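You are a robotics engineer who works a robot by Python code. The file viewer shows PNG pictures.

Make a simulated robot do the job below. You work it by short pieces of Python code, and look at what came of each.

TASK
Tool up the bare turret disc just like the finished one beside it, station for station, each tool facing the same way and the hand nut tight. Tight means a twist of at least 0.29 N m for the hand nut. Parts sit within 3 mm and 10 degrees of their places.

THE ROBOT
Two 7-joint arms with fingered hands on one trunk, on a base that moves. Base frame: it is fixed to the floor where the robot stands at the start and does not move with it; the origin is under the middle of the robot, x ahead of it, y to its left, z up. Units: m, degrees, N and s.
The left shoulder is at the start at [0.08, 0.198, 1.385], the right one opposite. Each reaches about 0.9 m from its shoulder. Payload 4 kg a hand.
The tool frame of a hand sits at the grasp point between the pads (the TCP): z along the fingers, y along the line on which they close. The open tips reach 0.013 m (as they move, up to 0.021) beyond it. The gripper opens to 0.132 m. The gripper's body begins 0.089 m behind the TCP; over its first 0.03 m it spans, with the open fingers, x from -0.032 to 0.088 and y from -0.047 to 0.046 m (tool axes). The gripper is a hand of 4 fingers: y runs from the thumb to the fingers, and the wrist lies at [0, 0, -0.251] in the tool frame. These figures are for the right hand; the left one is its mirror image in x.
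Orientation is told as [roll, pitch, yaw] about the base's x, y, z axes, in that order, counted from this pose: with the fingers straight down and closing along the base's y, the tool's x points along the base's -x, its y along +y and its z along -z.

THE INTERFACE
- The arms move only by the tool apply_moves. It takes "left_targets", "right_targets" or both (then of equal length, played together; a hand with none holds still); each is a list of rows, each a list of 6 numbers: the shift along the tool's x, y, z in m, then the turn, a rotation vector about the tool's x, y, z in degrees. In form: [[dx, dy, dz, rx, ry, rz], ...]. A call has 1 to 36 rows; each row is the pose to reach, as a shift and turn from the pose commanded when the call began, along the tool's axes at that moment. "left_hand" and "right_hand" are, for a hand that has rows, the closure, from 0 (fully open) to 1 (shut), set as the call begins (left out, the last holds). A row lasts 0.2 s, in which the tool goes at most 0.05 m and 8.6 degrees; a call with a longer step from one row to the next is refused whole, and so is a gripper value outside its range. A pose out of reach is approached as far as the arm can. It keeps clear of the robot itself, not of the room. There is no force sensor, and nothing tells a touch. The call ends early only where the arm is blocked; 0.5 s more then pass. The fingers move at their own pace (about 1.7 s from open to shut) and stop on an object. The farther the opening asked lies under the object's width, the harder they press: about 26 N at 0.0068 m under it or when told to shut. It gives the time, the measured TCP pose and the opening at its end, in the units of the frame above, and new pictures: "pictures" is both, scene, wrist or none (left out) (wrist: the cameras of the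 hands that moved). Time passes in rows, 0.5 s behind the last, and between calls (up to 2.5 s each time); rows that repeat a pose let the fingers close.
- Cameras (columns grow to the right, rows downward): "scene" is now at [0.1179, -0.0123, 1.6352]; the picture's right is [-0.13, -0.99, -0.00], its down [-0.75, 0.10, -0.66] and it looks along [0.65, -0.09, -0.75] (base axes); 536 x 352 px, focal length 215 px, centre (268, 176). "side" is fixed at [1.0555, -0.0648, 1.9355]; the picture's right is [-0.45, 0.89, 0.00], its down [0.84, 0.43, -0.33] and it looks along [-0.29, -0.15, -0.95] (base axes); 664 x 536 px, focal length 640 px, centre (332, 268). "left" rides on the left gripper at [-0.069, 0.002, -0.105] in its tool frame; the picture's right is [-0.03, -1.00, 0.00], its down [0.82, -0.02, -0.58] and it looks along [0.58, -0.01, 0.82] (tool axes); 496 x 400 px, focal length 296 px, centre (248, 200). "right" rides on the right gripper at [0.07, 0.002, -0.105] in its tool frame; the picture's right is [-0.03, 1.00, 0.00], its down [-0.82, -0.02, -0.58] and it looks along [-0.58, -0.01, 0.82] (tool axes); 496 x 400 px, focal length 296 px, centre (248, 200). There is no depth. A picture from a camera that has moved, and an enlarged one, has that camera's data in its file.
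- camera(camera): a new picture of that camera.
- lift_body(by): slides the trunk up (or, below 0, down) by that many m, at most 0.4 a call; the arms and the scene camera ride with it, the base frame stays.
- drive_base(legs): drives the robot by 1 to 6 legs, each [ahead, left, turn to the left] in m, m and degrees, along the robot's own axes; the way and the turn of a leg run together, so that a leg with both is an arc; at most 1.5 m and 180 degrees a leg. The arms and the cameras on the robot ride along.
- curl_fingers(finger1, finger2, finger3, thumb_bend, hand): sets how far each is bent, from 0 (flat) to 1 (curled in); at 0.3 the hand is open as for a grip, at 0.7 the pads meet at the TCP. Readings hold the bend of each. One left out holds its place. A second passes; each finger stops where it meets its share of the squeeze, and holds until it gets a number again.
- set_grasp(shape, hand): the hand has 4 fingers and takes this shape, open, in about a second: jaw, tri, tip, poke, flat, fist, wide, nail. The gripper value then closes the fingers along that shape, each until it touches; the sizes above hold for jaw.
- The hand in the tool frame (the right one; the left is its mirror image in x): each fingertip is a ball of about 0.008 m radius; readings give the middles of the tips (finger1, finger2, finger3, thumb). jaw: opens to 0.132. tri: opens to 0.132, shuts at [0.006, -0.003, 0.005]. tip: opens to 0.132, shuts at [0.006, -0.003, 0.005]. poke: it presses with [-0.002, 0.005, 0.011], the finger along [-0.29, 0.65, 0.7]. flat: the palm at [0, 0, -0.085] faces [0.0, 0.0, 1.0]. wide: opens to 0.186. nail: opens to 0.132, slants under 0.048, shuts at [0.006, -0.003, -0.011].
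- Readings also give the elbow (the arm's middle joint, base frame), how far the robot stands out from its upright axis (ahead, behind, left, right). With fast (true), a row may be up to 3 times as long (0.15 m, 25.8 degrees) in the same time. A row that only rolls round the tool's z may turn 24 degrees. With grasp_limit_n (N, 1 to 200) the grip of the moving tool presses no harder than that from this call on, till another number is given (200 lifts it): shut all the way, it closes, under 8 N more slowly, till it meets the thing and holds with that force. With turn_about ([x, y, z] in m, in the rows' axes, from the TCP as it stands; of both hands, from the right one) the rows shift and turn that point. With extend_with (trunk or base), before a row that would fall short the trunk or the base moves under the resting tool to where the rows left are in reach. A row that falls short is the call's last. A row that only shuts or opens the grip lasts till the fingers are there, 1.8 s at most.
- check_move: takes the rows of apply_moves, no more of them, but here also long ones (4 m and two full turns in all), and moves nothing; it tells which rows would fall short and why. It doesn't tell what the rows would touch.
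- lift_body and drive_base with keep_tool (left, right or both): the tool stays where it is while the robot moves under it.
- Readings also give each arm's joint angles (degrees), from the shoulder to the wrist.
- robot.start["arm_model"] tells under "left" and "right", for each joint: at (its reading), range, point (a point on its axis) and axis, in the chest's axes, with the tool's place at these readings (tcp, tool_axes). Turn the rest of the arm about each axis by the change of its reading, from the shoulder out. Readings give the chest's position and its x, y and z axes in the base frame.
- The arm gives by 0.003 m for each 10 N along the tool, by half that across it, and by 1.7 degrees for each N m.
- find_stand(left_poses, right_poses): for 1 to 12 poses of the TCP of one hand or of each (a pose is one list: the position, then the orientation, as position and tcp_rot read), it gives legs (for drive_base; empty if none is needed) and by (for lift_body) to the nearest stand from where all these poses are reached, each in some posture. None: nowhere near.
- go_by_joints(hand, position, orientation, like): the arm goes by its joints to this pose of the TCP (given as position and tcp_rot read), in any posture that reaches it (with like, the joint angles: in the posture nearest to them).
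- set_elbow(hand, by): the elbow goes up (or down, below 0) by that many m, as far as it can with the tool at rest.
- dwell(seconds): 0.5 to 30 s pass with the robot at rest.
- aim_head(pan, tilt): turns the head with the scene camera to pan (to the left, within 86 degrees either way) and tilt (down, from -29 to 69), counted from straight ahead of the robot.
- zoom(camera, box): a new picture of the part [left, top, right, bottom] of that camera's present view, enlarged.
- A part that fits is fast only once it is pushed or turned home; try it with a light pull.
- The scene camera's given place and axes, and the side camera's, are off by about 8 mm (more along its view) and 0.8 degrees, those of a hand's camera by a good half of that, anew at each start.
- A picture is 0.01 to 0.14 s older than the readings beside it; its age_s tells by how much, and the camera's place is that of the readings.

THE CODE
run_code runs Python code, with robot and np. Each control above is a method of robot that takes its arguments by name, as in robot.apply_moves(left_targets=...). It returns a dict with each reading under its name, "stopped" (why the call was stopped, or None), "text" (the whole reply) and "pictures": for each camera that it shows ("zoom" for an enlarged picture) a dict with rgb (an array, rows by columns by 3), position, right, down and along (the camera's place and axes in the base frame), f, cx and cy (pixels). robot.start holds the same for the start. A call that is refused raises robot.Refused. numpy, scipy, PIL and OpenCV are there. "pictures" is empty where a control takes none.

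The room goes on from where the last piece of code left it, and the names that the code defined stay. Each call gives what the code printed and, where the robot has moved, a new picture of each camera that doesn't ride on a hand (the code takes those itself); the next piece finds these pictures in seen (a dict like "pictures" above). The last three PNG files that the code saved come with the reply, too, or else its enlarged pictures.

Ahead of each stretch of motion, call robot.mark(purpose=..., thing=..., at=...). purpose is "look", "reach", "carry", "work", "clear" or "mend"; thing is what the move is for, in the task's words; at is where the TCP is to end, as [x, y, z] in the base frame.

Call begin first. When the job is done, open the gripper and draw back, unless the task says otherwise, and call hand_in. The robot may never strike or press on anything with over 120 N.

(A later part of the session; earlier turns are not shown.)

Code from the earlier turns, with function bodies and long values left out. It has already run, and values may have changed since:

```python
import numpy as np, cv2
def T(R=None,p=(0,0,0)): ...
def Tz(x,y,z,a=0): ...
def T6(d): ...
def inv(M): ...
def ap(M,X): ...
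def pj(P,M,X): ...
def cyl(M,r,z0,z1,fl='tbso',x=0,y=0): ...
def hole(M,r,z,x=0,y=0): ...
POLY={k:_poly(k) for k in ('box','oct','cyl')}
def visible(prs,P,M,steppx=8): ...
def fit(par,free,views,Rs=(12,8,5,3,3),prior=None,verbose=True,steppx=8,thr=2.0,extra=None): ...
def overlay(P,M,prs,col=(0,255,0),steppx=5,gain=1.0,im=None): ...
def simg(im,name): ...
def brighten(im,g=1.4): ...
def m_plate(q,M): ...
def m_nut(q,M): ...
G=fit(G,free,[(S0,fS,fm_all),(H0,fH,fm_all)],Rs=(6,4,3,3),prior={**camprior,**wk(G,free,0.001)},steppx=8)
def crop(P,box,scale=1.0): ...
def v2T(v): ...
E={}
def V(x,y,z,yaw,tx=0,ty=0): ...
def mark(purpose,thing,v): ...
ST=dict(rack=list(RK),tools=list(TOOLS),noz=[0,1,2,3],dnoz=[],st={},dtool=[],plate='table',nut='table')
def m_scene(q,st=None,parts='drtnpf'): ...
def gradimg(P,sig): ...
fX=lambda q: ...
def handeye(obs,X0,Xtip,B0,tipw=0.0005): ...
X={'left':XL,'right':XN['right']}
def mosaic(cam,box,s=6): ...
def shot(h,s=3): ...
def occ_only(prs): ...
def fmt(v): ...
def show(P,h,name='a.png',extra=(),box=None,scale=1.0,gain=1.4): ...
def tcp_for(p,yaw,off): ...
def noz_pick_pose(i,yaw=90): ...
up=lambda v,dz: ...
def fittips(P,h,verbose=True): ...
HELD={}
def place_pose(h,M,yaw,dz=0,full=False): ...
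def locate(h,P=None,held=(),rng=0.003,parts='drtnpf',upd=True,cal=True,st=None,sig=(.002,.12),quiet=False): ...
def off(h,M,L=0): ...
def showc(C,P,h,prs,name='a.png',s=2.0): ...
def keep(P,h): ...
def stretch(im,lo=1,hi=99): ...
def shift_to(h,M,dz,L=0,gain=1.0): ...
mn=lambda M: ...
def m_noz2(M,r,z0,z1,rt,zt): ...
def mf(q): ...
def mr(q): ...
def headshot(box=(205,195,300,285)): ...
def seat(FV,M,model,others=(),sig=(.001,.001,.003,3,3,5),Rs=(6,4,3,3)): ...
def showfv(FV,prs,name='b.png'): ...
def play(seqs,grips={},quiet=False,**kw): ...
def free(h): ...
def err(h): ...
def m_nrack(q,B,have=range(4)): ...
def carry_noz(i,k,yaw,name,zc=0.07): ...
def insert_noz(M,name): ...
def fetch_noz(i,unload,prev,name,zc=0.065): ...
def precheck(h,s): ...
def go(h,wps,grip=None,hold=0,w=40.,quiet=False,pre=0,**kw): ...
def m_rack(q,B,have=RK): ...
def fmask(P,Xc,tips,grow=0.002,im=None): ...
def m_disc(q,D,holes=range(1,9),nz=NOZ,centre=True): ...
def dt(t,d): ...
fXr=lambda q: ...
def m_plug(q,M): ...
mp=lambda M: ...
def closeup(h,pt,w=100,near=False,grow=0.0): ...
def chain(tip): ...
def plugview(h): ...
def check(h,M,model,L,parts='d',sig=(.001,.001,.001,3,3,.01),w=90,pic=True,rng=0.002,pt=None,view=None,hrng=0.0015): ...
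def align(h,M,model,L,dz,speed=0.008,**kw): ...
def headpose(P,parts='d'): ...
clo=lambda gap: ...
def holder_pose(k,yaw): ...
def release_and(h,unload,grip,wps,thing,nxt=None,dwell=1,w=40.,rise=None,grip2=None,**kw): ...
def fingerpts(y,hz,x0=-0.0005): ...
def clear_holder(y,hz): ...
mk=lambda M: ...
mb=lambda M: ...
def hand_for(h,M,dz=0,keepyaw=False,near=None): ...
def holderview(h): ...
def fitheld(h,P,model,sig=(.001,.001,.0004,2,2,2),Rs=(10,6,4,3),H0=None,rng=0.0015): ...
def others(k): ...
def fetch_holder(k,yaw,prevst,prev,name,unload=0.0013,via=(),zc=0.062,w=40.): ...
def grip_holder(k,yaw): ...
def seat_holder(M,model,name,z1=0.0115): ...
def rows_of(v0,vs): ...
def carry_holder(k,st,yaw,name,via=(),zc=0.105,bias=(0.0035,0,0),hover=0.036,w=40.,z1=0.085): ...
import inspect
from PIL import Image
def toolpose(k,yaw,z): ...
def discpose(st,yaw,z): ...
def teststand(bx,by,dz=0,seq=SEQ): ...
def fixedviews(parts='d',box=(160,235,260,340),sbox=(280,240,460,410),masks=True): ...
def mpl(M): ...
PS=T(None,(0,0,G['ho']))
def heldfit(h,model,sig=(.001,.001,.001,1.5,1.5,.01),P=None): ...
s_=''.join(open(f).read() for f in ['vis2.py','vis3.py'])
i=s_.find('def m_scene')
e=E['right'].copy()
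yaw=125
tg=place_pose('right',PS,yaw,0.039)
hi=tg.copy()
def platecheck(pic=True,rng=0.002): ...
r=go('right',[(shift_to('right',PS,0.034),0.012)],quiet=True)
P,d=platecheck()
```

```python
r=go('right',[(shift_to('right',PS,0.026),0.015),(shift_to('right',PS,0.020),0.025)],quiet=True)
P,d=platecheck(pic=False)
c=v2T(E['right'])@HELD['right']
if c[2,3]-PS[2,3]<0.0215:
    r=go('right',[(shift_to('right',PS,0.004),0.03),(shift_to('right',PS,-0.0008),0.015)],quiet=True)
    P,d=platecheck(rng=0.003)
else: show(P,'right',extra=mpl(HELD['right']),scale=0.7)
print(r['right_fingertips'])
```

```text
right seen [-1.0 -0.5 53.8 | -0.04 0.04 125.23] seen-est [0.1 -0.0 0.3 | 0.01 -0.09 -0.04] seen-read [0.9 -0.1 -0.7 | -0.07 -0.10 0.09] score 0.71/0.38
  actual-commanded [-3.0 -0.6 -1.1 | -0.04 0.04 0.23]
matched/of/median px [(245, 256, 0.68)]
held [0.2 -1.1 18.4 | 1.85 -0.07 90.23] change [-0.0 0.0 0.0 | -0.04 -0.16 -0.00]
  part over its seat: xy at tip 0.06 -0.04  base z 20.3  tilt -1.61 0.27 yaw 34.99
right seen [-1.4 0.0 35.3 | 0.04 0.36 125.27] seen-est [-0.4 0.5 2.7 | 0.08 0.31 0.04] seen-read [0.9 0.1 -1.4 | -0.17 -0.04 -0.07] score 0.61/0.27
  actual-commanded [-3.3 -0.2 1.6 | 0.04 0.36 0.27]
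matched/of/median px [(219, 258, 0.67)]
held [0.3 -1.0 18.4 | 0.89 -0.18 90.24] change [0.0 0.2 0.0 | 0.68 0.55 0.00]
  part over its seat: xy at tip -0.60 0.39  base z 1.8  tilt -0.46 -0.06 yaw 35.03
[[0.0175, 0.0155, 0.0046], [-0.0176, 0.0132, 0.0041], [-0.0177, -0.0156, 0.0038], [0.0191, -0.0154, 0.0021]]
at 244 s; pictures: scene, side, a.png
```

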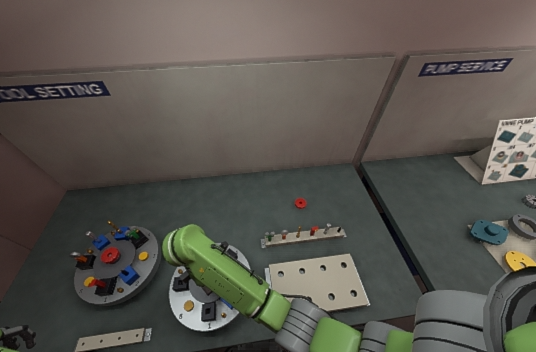

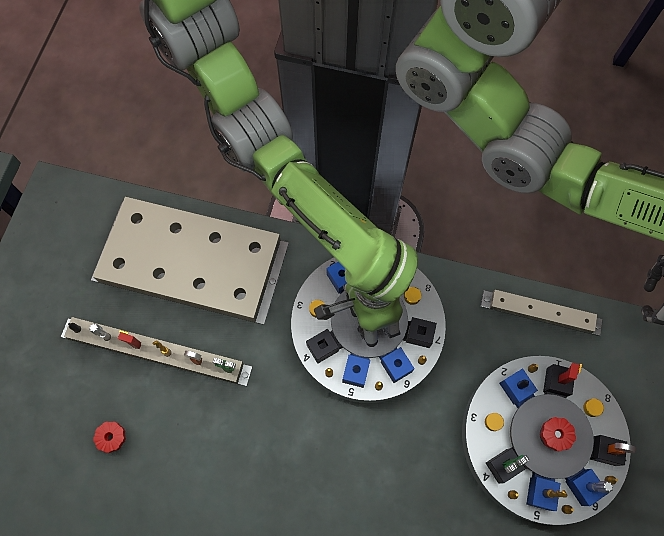

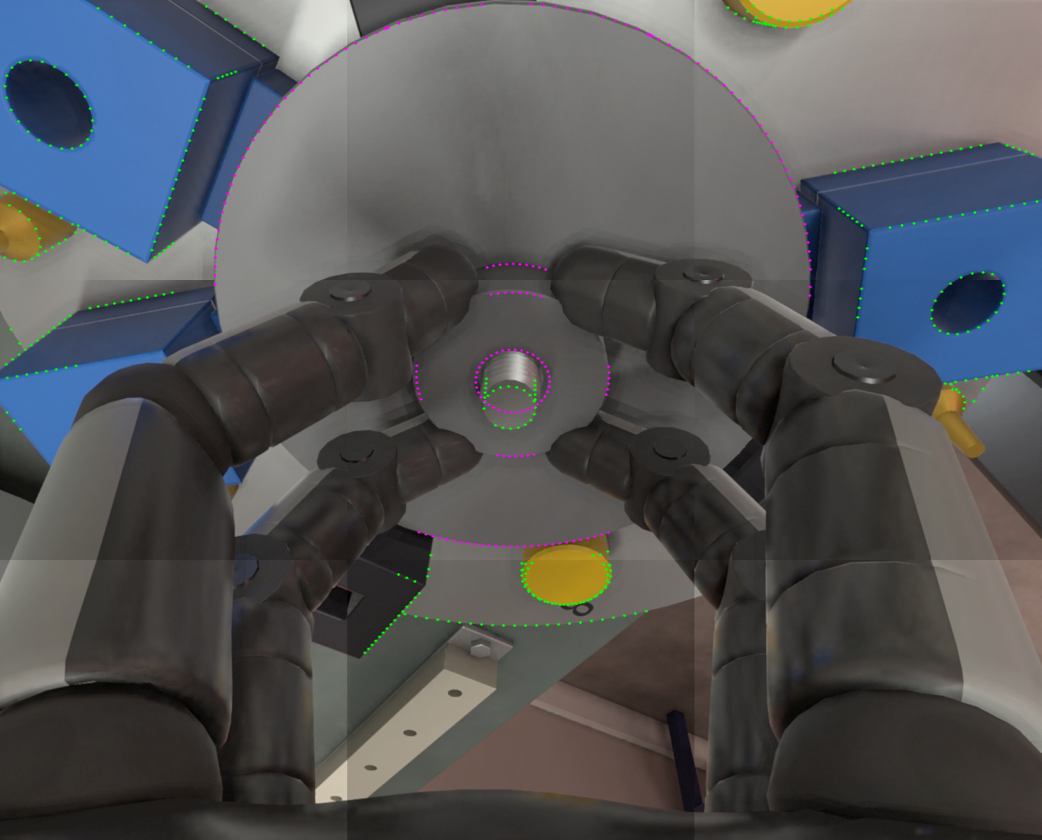

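```python
pt=ap(inv(P['A']),np.array([0,0,0.041]))
C=closeup('right',pt,w=60);im=brighten(C['rgb'],1.3) if 'brighten' in globals() else C['rgb']
Image.fromarray(np.array(im)).resize((992,800),Image.BICUBIC).save('a.png')
Mc=P['A']@X['right'];dirc=Mc[:2,3]/np.linalg.norm(Mc[:2,3])
for z in (0.036,0.038,0.040,0.042,0.044,0.046): print(z,np.round(pj(C,Mc,np.r_[dirc*0.0049,z])*2,1))
```

```text
0.036 [505.4 127.2]
0.038 [503.9 167.7]
0.04 [502.3 209.4]
0.042 [500.7 252.2]
0.044 [499.1 296.3]
0.046 [497.4 341.5]
at 244 s; pictures: a.png
```

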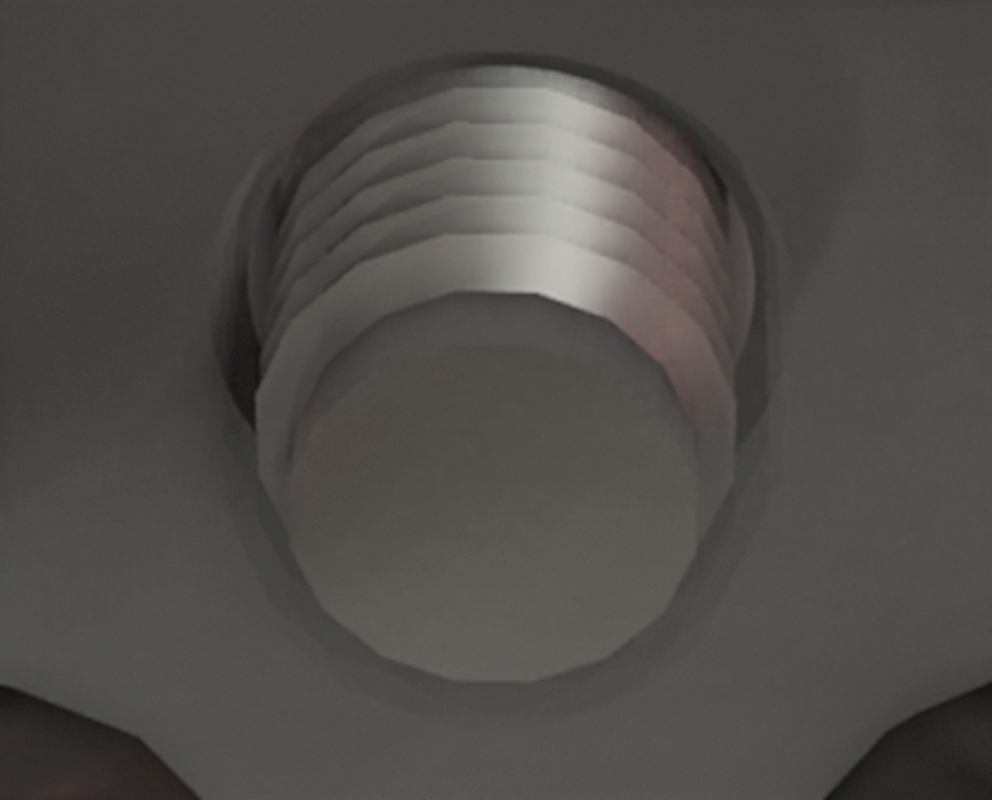

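```python
ST['plate']='disc'
gn=V(G['NU'][0],G['NU'][1],G['NU'][2]+0.0108+0.005,170);b=np.array([0.002,-0.0015,0,0,0,0])
r=release_and('right',0.002,clo(0.038),lambda v:[(V(v[0],v[1],0.08,v[5]),0.15,0.02),(up(gn+b,0.095),0.23,0.04),(up(gn+b,0.02),0.10)],'clamp plate',('reach','hand nut',gn),dwell=2,rise=0.010,grip2=clo(0.054))
P=locate('right',parts='tp',rng=0.006);keep(P,'right');err('right');show(P,'right',scale=0.8)
print(fmt(E['right']-gn))
FV=fixedviews();e=seat(FV,Tz(0,0,G['Fpz']),mpl,m_scene(G,dict(ST,plate='x'),'d'),sig=(.001,.001,.002,2,2,.01));showfv(FV,m_scene(G,parts='d'))
```

```text
t=249.3 right read(B) [ 285.8 -371.1  -23.2] [ -0.1    0.02 170.14] est [ 287.6 -370.7  -22.4] [  0.   0. 170.] gap 0.0545 stopped None q [4.0, 34.8, 16.0, 34.4, 147.9, 102.7, -116.0] chest z 1.4056
matched/of/median px [(198, 260, 0.41)]
right seen [288.0 -368.4 -23.3 | -0.10 0.07 170.18] seen-est [0.4 2.3 -0.9 | -0.10 0.07 0.18] seen-read [2.2 2.6 -0.1 | 0.00 0.05 0.05] score 0.69/0.25
  actual-commanded [0.4 2.3 -0.9 | -0.10 0.07 0.18]
[2.4 0.8 19.1 | -0.10 0.07 0.18]
matched/of/median px [(1097, 1104, 0.29)]
matched/of/median px [(1898, 1909, 0.25)]
matched/of/median px [(334, 334, 0.39), (504, 504, 0.35)]
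  off its seat by [-0.3 0.7 -0.1 | 0.25 0.08 0.00]
at 249 s; pictures: scene, side, a.png, b.png
```

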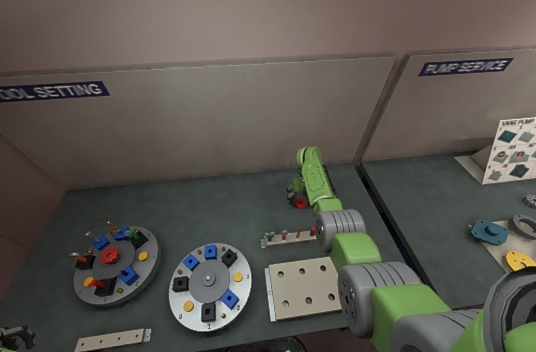

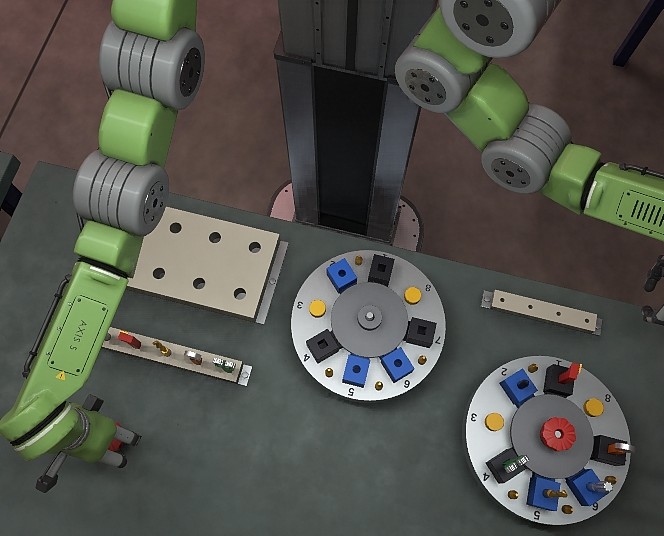

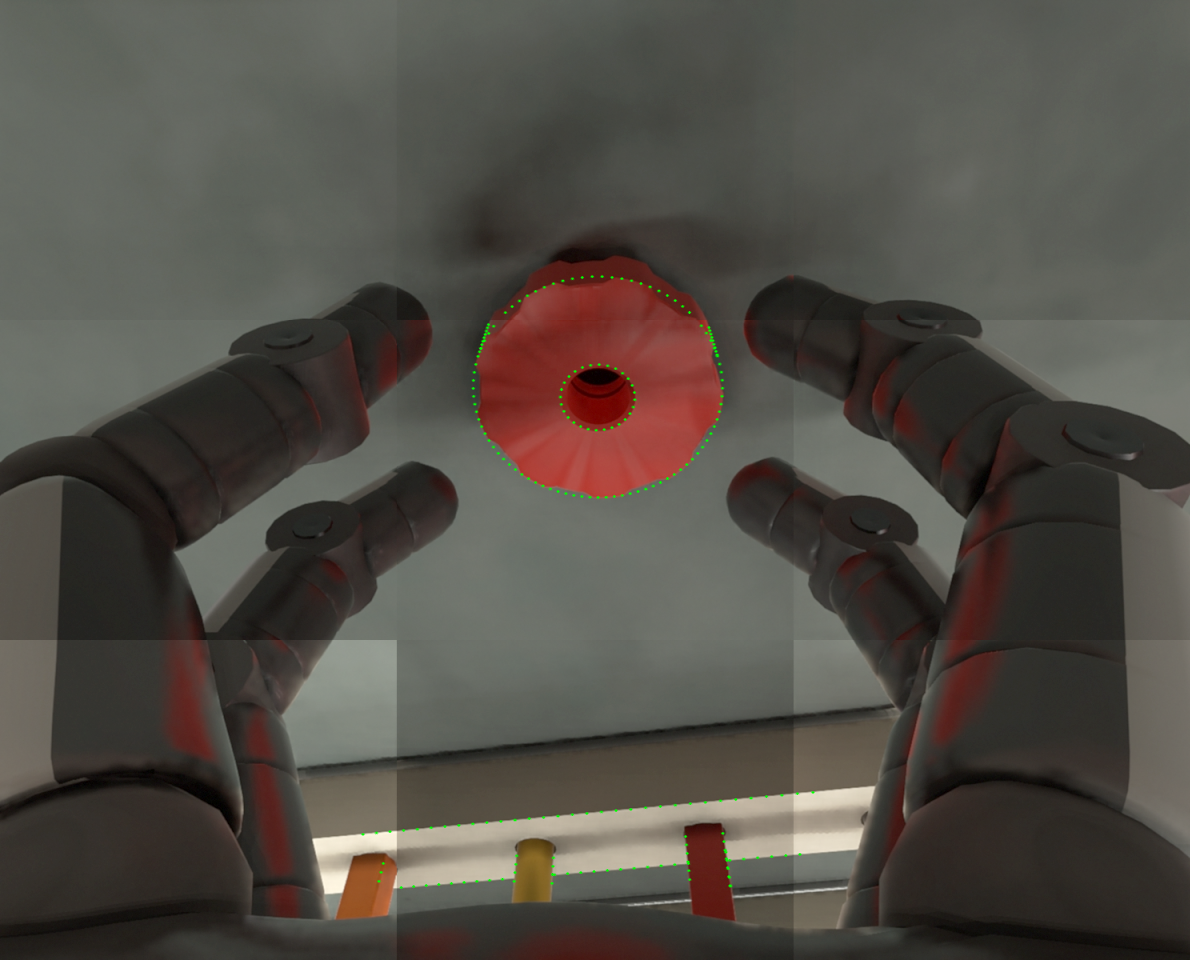

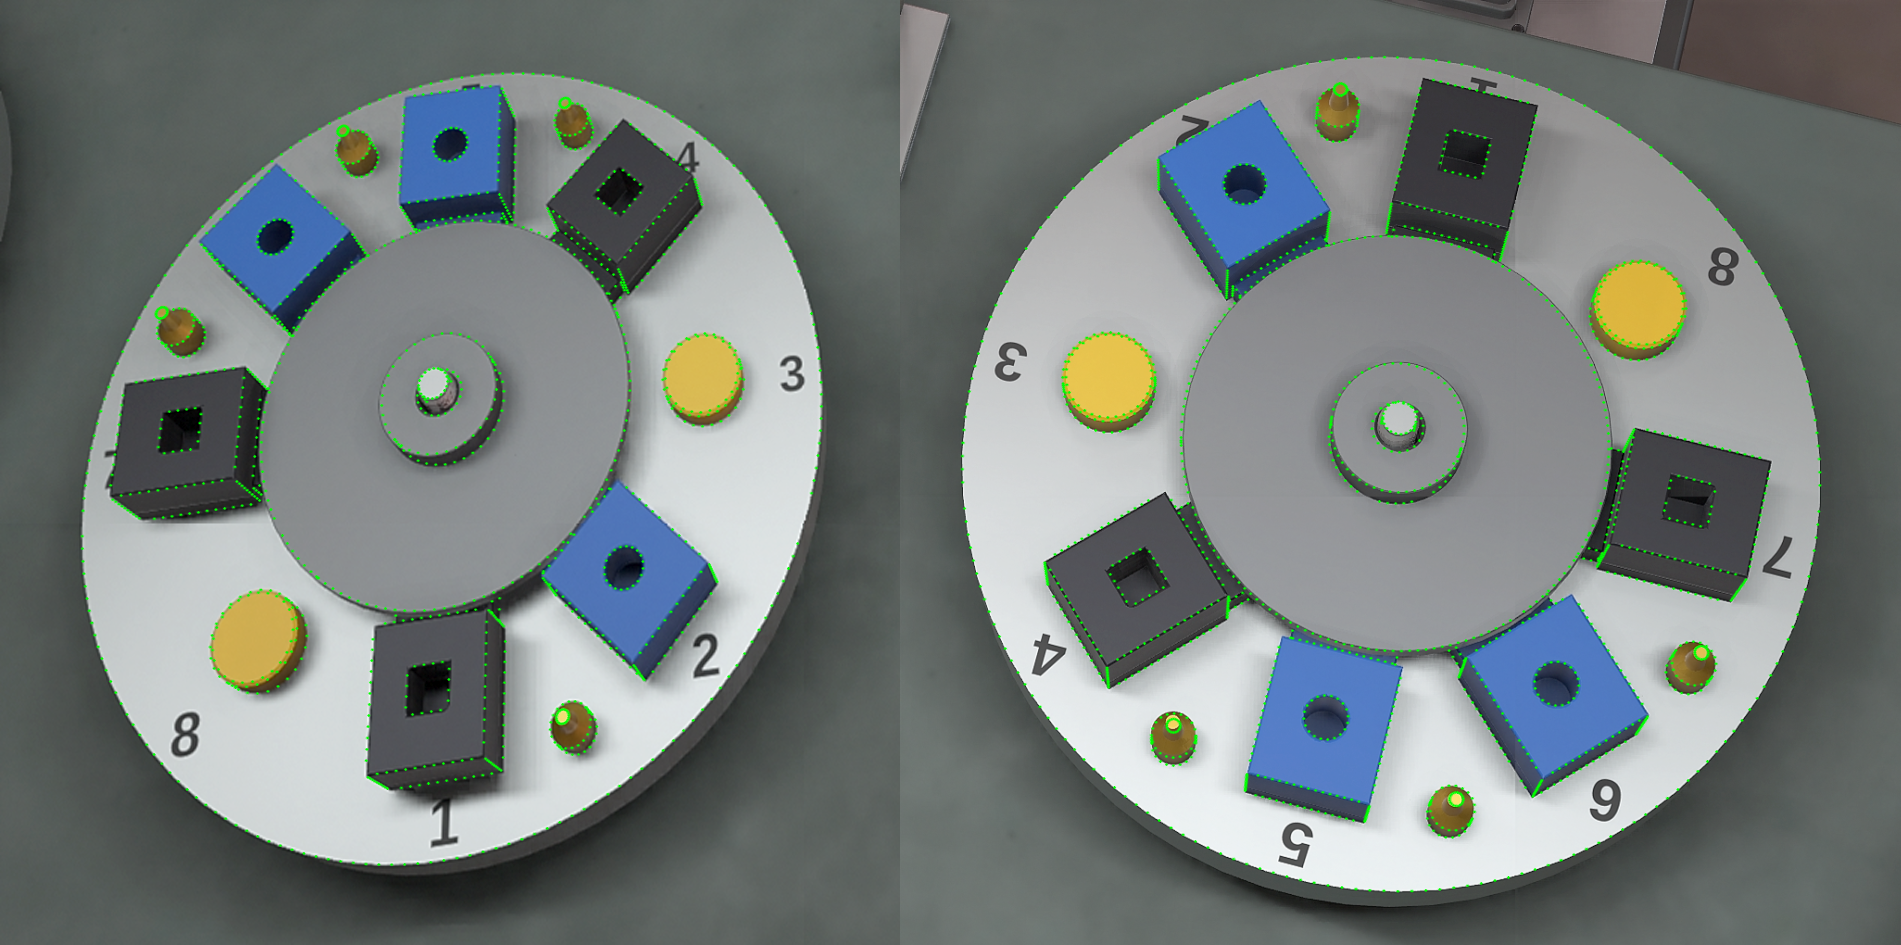

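```python
pt=ap(inv(P['A']),np.array(G['NU'])+[0,0,0.012])
C=closeup('right',pt,w=150);Cn=C;An=P['A'].copy()
im=np.clip((C['rgb']/255.)**0.7*255*1.2,0,255).astype(np.uint8);im=np.array(Image.fromarray(im).resize((1240,1000),Image.BICUBIC))
Mc=P['A']@X['right'];a=np.linspace(0,2*np.pi,120)
for rr,z,col in ((0.025,0.017,(0,255,0)),(0.025,0.006,(0,255,255)),(0.025,0.0,(255,255,0)),(0.007,0.017,(0,255,0))):
    for u in pj(C,Mc,np.array(G['NU'])+np.c_[rr*np.cos(a),rr*np.sin(a),z+0*a])*2.5: cv2.circle(im,(int(u[0]),int(u[1])),1,col,-1)
Image.fromarray(im).save('a.png')
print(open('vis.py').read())
```

```text
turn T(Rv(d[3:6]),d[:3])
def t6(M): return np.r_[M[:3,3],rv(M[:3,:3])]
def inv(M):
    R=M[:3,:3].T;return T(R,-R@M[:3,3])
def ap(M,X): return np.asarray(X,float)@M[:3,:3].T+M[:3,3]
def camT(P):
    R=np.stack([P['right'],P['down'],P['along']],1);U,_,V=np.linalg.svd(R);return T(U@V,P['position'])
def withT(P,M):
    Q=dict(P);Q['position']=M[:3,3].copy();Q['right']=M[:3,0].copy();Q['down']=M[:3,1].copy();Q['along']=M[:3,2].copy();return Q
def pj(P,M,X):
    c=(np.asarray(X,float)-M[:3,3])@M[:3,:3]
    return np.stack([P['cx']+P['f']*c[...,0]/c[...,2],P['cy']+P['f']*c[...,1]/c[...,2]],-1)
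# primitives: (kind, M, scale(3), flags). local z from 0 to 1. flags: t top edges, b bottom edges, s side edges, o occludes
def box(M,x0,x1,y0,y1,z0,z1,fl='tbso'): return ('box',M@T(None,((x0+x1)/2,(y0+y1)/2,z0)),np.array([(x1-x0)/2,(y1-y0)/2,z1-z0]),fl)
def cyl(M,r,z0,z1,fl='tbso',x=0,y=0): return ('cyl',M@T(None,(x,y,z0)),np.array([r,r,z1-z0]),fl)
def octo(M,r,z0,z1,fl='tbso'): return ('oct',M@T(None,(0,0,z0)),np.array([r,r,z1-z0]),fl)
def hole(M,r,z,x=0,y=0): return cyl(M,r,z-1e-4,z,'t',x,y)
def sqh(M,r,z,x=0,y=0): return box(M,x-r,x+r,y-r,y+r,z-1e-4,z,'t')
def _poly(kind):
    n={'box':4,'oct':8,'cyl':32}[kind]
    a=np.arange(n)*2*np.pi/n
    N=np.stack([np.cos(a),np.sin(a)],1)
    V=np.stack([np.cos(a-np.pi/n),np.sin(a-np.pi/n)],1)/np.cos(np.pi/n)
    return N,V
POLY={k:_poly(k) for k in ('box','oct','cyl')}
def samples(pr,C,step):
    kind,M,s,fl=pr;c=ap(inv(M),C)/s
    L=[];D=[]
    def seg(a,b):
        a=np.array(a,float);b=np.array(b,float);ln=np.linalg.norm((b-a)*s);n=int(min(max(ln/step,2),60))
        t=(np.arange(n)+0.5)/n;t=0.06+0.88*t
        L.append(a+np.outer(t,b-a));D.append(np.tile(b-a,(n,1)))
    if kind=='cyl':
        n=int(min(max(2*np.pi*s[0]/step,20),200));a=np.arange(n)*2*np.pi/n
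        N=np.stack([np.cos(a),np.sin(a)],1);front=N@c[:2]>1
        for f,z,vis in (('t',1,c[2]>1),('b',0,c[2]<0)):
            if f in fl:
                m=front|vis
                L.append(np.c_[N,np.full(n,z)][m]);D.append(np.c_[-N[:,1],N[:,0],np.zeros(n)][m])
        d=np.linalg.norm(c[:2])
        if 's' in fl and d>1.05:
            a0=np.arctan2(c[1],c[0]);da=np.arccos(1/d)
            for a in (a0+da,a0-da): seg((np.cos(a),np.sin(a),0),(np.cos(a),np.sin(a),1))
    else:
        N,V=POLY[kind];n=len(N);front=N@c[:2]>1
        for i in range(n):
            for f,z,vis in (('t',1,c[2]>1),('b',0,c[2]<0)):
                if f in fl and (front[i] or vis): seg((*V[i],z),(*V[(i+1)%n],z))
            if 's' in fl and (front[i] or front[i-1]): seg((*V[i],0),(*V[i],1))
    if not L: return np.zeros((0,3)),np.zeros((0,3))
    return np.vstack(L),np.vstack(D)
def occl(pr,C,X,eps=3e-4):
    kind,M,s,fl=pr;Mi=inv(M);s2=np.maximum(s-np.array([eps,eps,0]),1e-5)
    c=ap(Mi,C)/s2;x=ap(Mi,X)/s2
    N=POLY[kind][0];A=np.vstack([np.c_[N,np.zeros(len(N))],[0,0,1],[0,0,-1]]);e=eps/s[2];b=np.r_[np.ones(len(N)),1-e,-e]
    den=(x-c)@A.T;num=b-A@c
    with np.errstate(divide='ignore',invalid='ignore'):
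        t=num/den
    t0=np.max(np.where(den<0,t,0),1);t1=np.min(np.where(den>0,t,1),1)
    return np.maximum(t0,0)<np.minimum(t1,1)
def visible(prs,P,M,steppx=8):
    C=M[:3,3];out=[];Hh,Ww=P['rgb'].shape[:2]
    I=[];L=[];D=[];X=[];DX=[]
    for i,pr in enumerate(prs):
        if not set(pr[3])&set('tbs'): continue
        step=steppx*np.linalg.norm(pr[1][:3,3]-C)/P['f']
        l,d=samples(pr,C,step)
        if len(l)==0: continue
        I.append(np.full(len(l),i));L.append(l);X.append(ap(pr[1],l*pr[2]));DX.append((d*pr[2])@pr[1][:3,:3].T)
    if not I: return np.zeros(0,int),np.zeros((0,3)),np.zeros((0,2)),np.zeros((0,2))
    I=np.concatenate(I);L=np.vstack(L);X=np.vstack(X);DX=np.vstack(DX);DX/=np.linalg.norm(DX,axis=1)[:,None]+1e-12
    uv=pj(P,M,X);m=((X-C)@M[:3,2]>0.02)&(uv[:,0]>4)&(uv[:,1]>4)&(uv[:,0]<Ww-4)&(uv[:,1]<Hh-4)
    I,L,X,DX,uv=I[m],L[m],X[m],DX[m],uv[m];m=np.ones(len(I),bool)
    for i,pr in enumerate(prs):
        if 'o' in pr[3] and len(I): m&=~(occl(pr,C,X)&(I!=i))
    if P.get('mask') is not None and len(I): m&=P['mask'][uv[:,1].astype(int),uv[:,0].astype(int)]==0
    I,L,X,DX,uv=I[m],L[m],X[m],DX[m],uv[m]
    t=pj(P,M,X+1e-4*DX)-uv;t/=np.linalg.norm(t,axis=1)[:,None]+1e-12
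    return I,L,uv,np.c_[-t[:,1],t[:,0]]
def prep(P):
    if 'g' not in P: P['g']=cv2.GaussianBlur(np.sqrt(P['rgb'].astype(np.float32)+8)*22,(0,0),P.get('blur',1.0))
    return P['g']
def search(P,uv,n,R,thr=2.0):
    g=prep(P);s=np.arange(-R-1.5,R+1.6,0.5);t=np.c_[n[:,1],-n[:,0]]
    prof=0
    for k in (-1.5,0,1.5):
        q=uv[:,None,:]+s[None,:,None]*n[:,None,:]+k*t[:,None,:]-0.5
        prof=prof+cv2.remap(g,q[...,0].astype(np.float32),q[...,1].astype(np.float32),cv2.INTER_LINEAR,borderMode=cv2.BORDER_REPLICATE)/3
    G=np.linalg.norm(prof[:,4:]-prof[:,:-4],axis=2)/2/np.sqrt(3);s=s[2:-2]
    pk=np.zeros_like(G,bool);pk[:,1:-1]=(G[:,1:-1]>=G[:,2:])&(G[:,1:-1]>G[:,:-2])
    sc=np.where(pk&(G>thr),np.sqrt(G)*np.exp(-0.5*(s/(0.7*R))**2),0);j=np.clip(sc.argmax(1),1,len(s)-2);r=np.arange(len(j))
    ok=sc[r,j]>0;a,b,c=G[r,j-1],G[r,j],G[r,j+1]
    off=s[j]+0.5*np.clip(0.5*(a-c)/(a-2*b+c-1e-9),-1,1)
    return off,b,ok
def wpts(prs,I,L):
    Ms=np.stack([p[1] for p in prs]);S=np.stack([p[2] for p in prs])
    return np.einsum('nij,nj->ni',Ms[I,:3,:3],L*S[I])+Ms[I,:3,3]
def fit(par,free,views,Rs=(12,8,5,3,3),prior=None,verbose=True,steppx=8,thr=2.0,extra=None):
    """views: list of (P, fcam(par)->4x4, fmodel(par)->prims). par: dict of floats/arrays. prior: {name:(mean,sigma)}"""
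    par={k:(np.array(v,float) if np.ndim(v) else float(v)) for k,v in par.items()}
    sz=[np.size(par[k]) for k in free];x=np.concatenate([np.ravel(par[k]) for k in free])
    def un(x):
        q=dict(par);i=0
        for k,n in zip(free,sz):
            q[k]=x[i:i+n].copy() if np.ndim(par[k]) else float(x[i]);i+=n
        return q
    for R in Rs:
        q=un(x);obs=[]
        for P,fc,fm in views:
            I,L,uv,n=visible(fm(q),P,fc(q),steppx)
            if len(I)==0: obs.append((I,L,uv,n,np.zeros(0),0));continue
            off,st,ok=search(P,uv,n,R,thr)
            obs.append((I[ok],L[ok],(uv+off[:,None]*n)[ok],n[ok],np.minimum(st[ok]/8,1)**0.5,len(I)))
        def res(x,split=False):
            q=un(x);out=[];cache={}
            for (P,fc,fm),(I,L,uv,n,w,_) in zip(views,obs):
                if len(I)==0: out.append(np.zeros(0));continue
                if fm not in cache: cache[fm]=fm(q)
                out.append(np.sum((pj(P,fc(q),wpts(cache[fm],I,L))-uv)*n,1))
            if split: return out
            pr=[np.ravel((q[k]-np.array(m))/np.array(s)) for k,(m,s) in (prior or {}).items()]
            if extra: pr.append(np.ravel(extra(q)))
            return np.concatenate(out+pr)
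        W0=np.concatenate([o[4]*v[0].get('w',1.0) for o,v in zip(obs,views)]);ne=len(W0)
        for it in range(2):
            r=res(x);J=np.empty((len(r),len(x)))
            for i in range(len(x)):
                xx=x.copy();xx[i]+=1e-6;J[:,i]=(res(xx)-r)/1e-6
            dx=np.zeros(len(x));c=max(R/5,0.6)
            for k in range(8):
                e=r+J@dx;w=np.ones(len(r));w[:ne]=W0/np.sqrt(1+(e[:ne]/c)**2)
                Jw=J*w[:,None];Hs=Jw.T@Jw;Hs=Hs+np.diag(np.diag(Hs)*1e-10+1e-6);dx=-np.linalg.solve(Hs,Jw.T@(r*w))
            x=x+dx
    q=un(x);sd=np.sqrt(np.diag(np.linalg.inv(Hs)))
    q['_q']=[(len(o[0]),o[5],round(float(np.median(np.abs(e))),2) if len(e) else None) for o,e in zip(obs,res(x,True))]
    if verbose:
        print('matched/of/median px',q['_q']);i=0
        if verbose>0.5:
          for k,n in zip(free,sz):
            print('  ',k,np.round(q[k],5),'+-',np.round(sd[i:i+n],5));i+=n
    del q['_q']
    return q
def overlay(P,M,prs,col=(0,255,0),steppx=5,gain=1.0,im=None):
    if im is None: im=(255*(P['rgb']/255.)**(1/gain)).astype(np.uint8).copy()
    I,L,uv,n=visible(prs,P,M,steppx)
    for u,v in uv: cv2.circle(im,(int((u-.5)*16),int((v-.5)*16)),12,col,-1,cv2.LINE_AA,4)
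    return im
at 249 s; pictures: a.png
```

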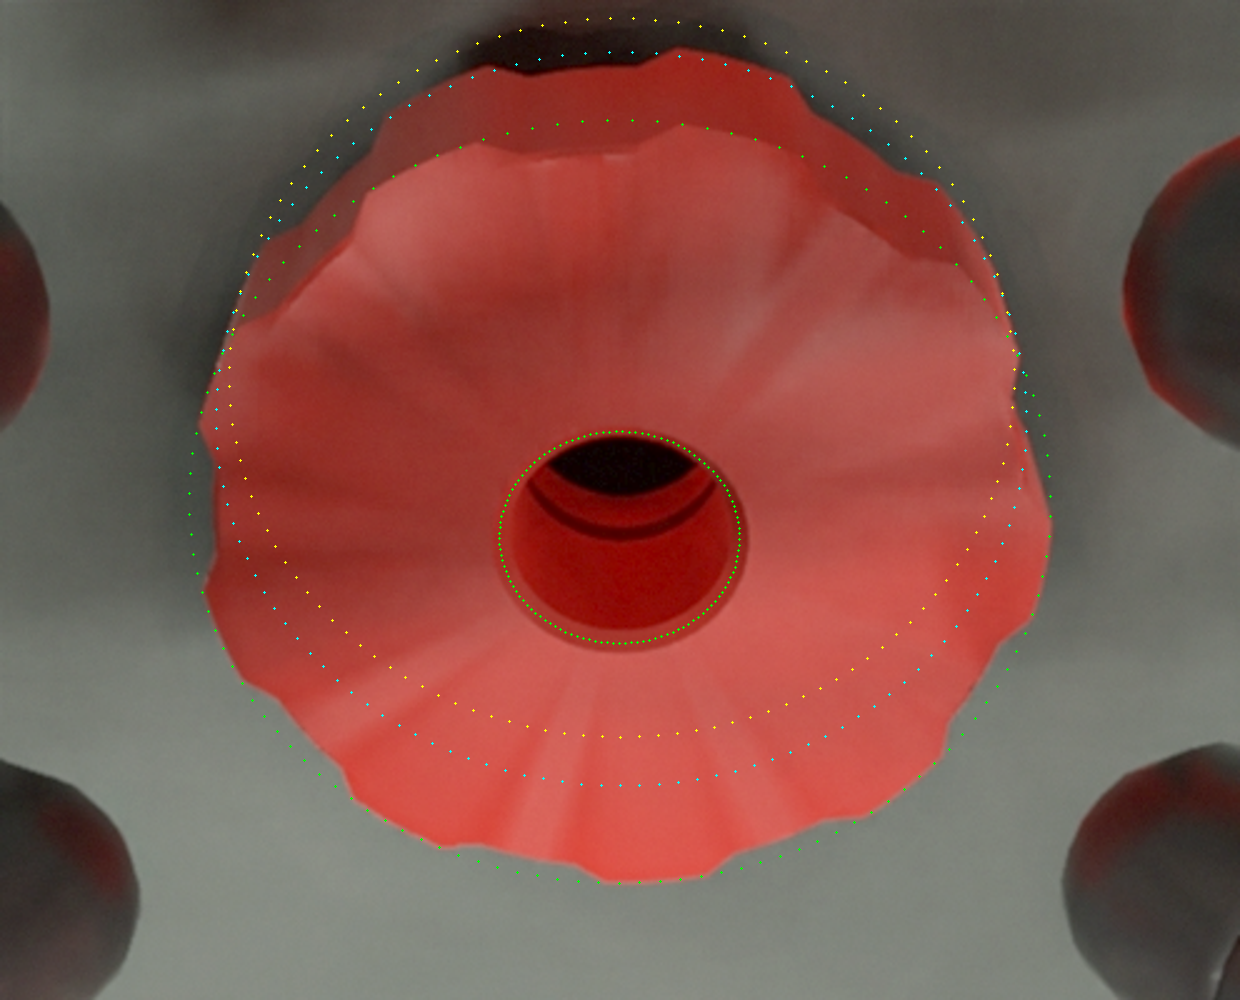

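```python
def setknob(a1=7.5,a2=12.5,rt=0.94):
    ang=np.radians(np.concatenate([np.array([-a1,a1,a2,40-a2])+40*i for i in range(9)]));rr=np.tile([1,1,rt,rt],9)
    Vv=np.c_[rr*np.cos(ang),rr*np.sin(ang)];N=[]
    for i in range(36): N.append(np.linalg.solve(np.array([Vv[i],Vv[(i+1)%36]]),np.ones(2)))
    POLY['knob']=(np.array(N),Vv)
setknob()
KN=dict(R=0.025,z0=0.0052,z1=0.0169,rh=0.0066,rc=0.0076)
def mnut(M,k=None):
    k=k or KN
    return [('knob',M@T(None,(0,0,k['z0'])),np.array([k['R'],k['R'],k['z1']-k['z0']]),'tb'),cyl(M,0.0232,k['z0'],k['z1'],'o'),hole(M,k['rc'],k['z1']+1e-4)]
def edgescore(C,Mc,prs,sig=2.0):
    I,L,uv,n=visible(prs,C,Mc,5);gx,gy=gradimg(C,sig);u=(uv-0.5).astype(np.float32)[None]
    a=cv2.remap(gx,u[...,0],u[...,1],cv2.INTER_LINEAR)[0];b=cv2.remap(gy,u[...,0],u[...,1],cv2.INTER_LINEAR)[0]
    return np.minimum(np.linalg.norm(a*n[:,:1]+b*n[:,1:],axis=1),8).mean()
def phase(C,Mc,M,rng=20,step=1.0):
    a=np.arange(-rng,rng+1e-6,step);s=[edgescore(C,Mc,mnut(M@Tz(0,0,0,x))) for x in a];return a[int(np.argmax(s))],max(s),np.median(s)
Mc=An@X['right'];M0=Tz(*G['NU'],0);ph=phase(Cn,Mc,M0);print(ph)
res=[]
for a1,a2,rt in [(7.5,12.5,.94),(7.5,12.5,.93),(6.67,13.33,.93),(7.5,12.5,.92),(8,12,.93),(7.5,12.5,.95)]:
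    setknob(a1,a2,rt)
    q=fit(dict(e=np.r_[0,0,0,0,0,ph[0]],R=0.025,z0=0.0052,rc=0.0076),['e','R','z0','rc'],[(Cn,lambda q:Mc,lambda q:mnut(M0@T6(q['e']),dict(KN,R=q['R'],z0=q['z0'],rc=q['rc'])))],Rs=(6,4,3),steppx=4,prior={'e':(np.r_[0,0,0,0,0,ph[0]],[.002,.002,.0001,.05,.05,5])},verbose=0.5)
    print((a1,a2,rt),fmt(q['e']),q['R'],q['z0'],q['rc']);res.append(q)
setknob(7.5,12.5,.93);q=res[1];KN.update(R=q['R'],z0=q['z0'],rc=q['rc']);NM=M0@T6(q['e'])
simg(overlay(crop(Cn,[0,0,496,400],2.2),Mc,mnut(NM),gain=1.4,steppx=7),'a.png')
```

```text
(np.float64(16.0), np.float64(7.676349482084825), np.float64(5.588372746782803))
matched/of/median px [(384, 418, 0.55)]
(7.5, 12.5, 0.94) [-0.1 -0.0 0.0 | -0.01 -0.02 14.76] 0.02517623189504519 0.004170941976431252 0.0074961007116164605
matched/of/median px [(366, 414, 0.49)]
(7.5, 12.5, 0.93) [-0.1 -0.0 0.0 | -0.01 -0.01 14.78] 0.025217801305372708 0.004373000299127413 0.007508545713128786
matched/of/median px [(380, 418, 0.51)]
(6.67, 13.33, 0.93) [-0.1 -0.0 0.0 | -0.01 -0.01 14.82] 0.025212439238014327 0.004131018225975934 0.007500169962689496
matched/of/median px [(307, 414, 0.53)]
(7.5, 12.5, 0.92) [-0.1 -0.0 0.0 | -0.01 -0.00 14.82] 0.02520697813908352 0.004562230772574156 0.0075297599462079345
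matched/of/median px [(366, 415, 0.57)]
(8, 12, 0.93) [-0.1 -0.0 0.0 | -0.01 -0.01 14.83] 0.02524201147255041 0.004401084113186361 0.007508784369614139
matched/of/median px [(351, 393, 0.42)]
(7.5, 12.5, 0.95) [-0.1 -0.1 0.0 | -0.01 -0.01 14.98] 0.025129294926578043 0.0044181429372727125 0.007523875540436288
at 249 s; pictures: a.png
```

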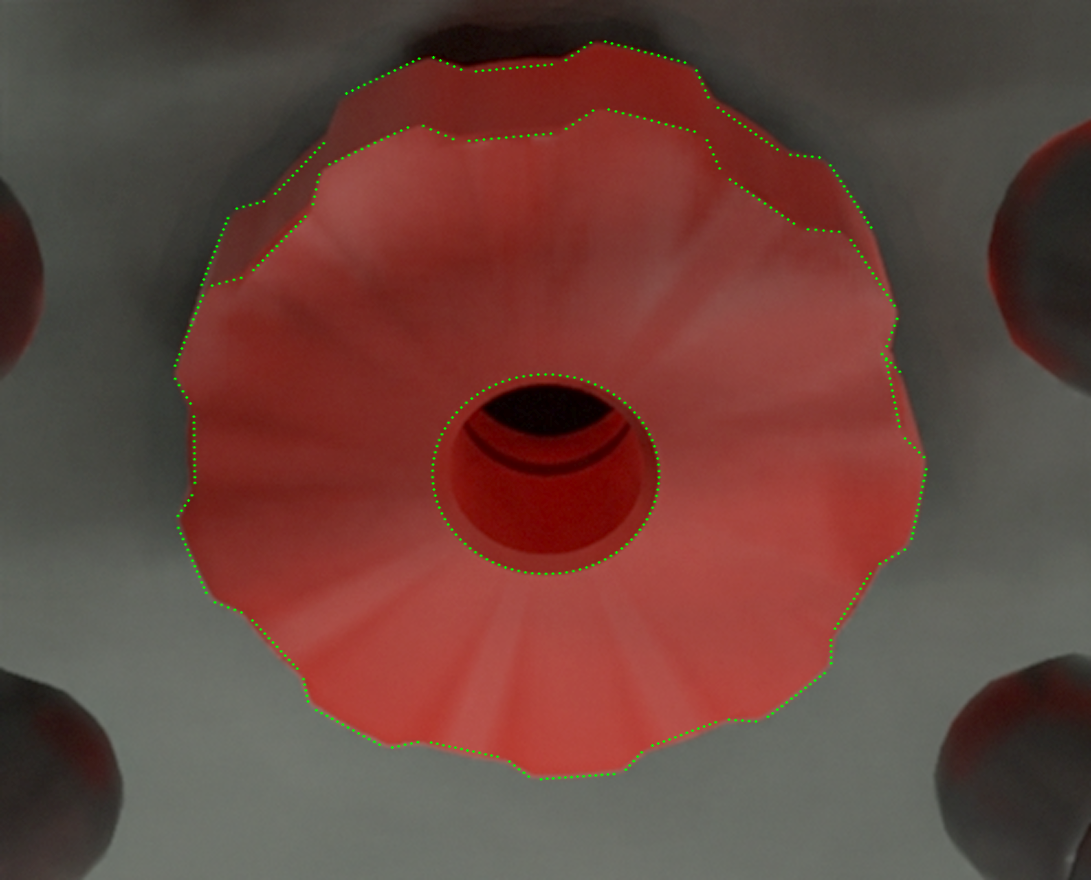

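```python
setknob(7.5,12.5,.942);KN.update(R=0.02516,z0=0.0043,rc=0.0075)
_m_nut=m_nut
NUTM={'M':NM}
def m_nut(q,M): return mnut(M@Tz(0,0,0,NUTM.get('ph',14.8)))
def nutview(h='right',w=175): return closeup(h,np.array([0,0,0.002]),w,grow=0.0005)
g=gn.copy();g[3:]=E['right'][3:]
r=go('right',[(up(g,0.010),0.03),(up(g,0.0006),0.025)],quiet=True)
P=locate('right',parts='tp',rng=0.002,quiet=True);keep(P,'right');d=E['right']-g;print('to grasp',fmt(d))
t=E['right'].copy();t[:3]-=0.6*d[:3]
r=go('right',[(t,0.01)] if np.abs(d[:3]).max()>0.001 else [],grip=1.0,hold=4,quiet=True);print(r['right_fingertips'],r['right_finger_gap'])
HELD['right']=inv(v2T(E['right']))@NM
C=nutview();HELD['right']=fitheld('right',C,mnut,sig=(.001,.001,.001,1.5,1.5,3),rng=0.002)
simg(overlay(crop(C,[0,0,496,400],2),X['right'],mnut(HELD['right']),gain=1.4,steppx=7),'a.png')
```

```text
right seen [285.2 -369.6 -41.7 | -0.09 0.07 170.15] seen-est [-0.4 -0.4 0.1 | 0.00 0.00 -0.03] seen-read [2.8 2.2 -1.1 | 0.01 0.05 0.01] score 0.69/0.37
to grasp [-0.4 -0.4 0.7 | 0.00 0.00 -0.03]
[[0.018, 0.0237, 0.0044], [-0.0178, 0.0222, 0.0043], [-0.0172, -0.0236, 0.0042], [0.0191, -0.0231, 0.0039]] 0.0346
matched/of/median px [(204, 223, 0.49)]
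held [0.7 -0.3 15.2 | -0.41 0.25 155.50] change [0.4 0.2 -1.3 | -0.17 0.42 -0.12]
at 252 s; pictures: scene, side, a.png
```

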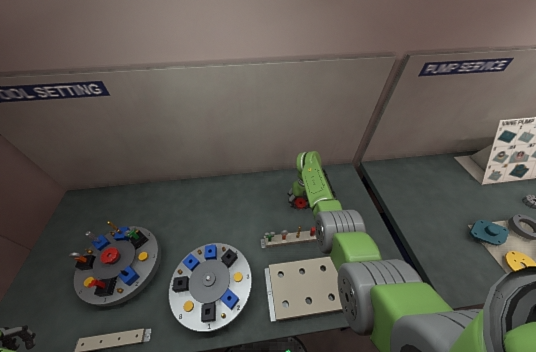

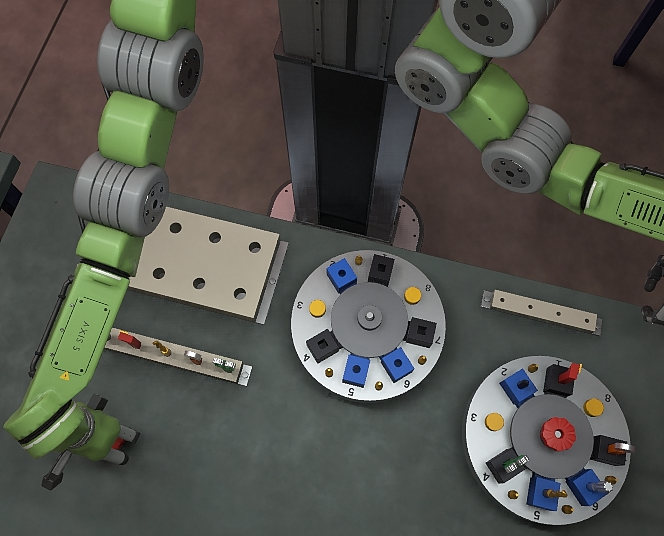

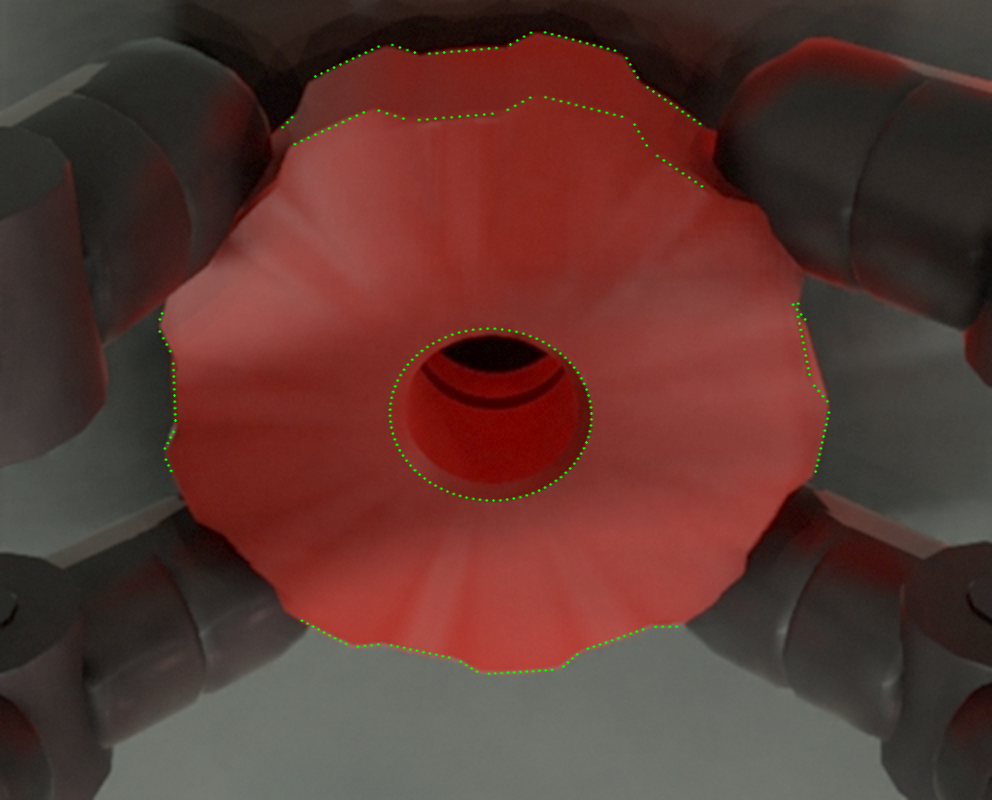

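```python
NS=T(None,(0,0,0.0))
def nutcheck(pic=True,rng=0.002,hr=0,sig=(.0007,.0007,.001,1,1,2),parts='d',search=False):
    P=locate('right',held=mnut(HELD['right']),parts=parts,rng=rng,quiet=True);keep(P,'right');err('right')
    C=nutview()
    if search:
        a,s,sm=phase(C,X['right'],HELD['right']);HELD['right']=HELD['right']@Tz(0,0,0,a);print('  phase step %.0f score %.1f/%.1f'%(a,s,sm))
    HELD['right']=fitheld('right',C,mnut,sig=sig,rng=hr);d=off('right',NS)
    if pic:
        simg(overlay(crop(C,[0,0,496,400],1.6),X['right'],mnut(HELD['right']),gain=1.4,steppx=7),'a.png');show(P,'right','b.png',scale=0.6)
    return P,C,d
free('right');e=E['right'].copy();yaw=232
tg=place_pose('right',NS,yaw,0.053);mark('carry','hand nut',up(tg,-0.008));tg[:3]+=[0.0033,0.0003,0.001];hi=tg.copy();hi[2]=0.092
ST['nut']='held'
r=go('right',[(up(e,0.02),0.07),(V(e[0]-0.02,e[1]+0.025,0.085,e[5]+2),0.18,0.04),(hi,0.23,0.015),(tg,0.05)]);print(r['right_fingertips'])
P,C,d=nutcheck(rng=0.005)
```

```text
t=256.2 right read(B) [-0.9 -1.  68.5] [ -0.14  -0.02 232.24] est [ 3.1 -0.4 69.2] [  0.   0. 232.] gap 0.0336 stopped None q [-51.5, -9.9, 58.9, 59.3, 126.8, 138.8, -143.7] chest z 1.4066
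[[0.0188, 0.0231, 0.003], [-0.0179, 0.0213, 0.0036], [-0.0185, -0.0226, 0.0039], [0.0199, -0.0245, 0.0036]]
right seen [-0.9 -0.6 68.5 | -0.11 -0.10 232.24] seen-est [-4.0 -0.2 -0.8 | -0.11 -0.10 0.24] seen-read [0.0 0.4 -0.0 | 0.03 -0.08 0.00] score 0.62/0.24
  actual-commanded [-4.0 -0.2 -0.8 | -0.11 -0.10 0.24]
matched/of/median px [(220, 228, 0.49)]
held [1.1 -0.7 15.4 | -1.47 0.06 155.82] change [0.4 -0.5 0.2 | 0.29 0.72 -0.32]
  part over its seat: xy at tip -0.85 0.66  base z 53.0  tilt 0.32 1.08 yaw 76.42
at 256 s; pictures: scene, side, a.png, b.png
```

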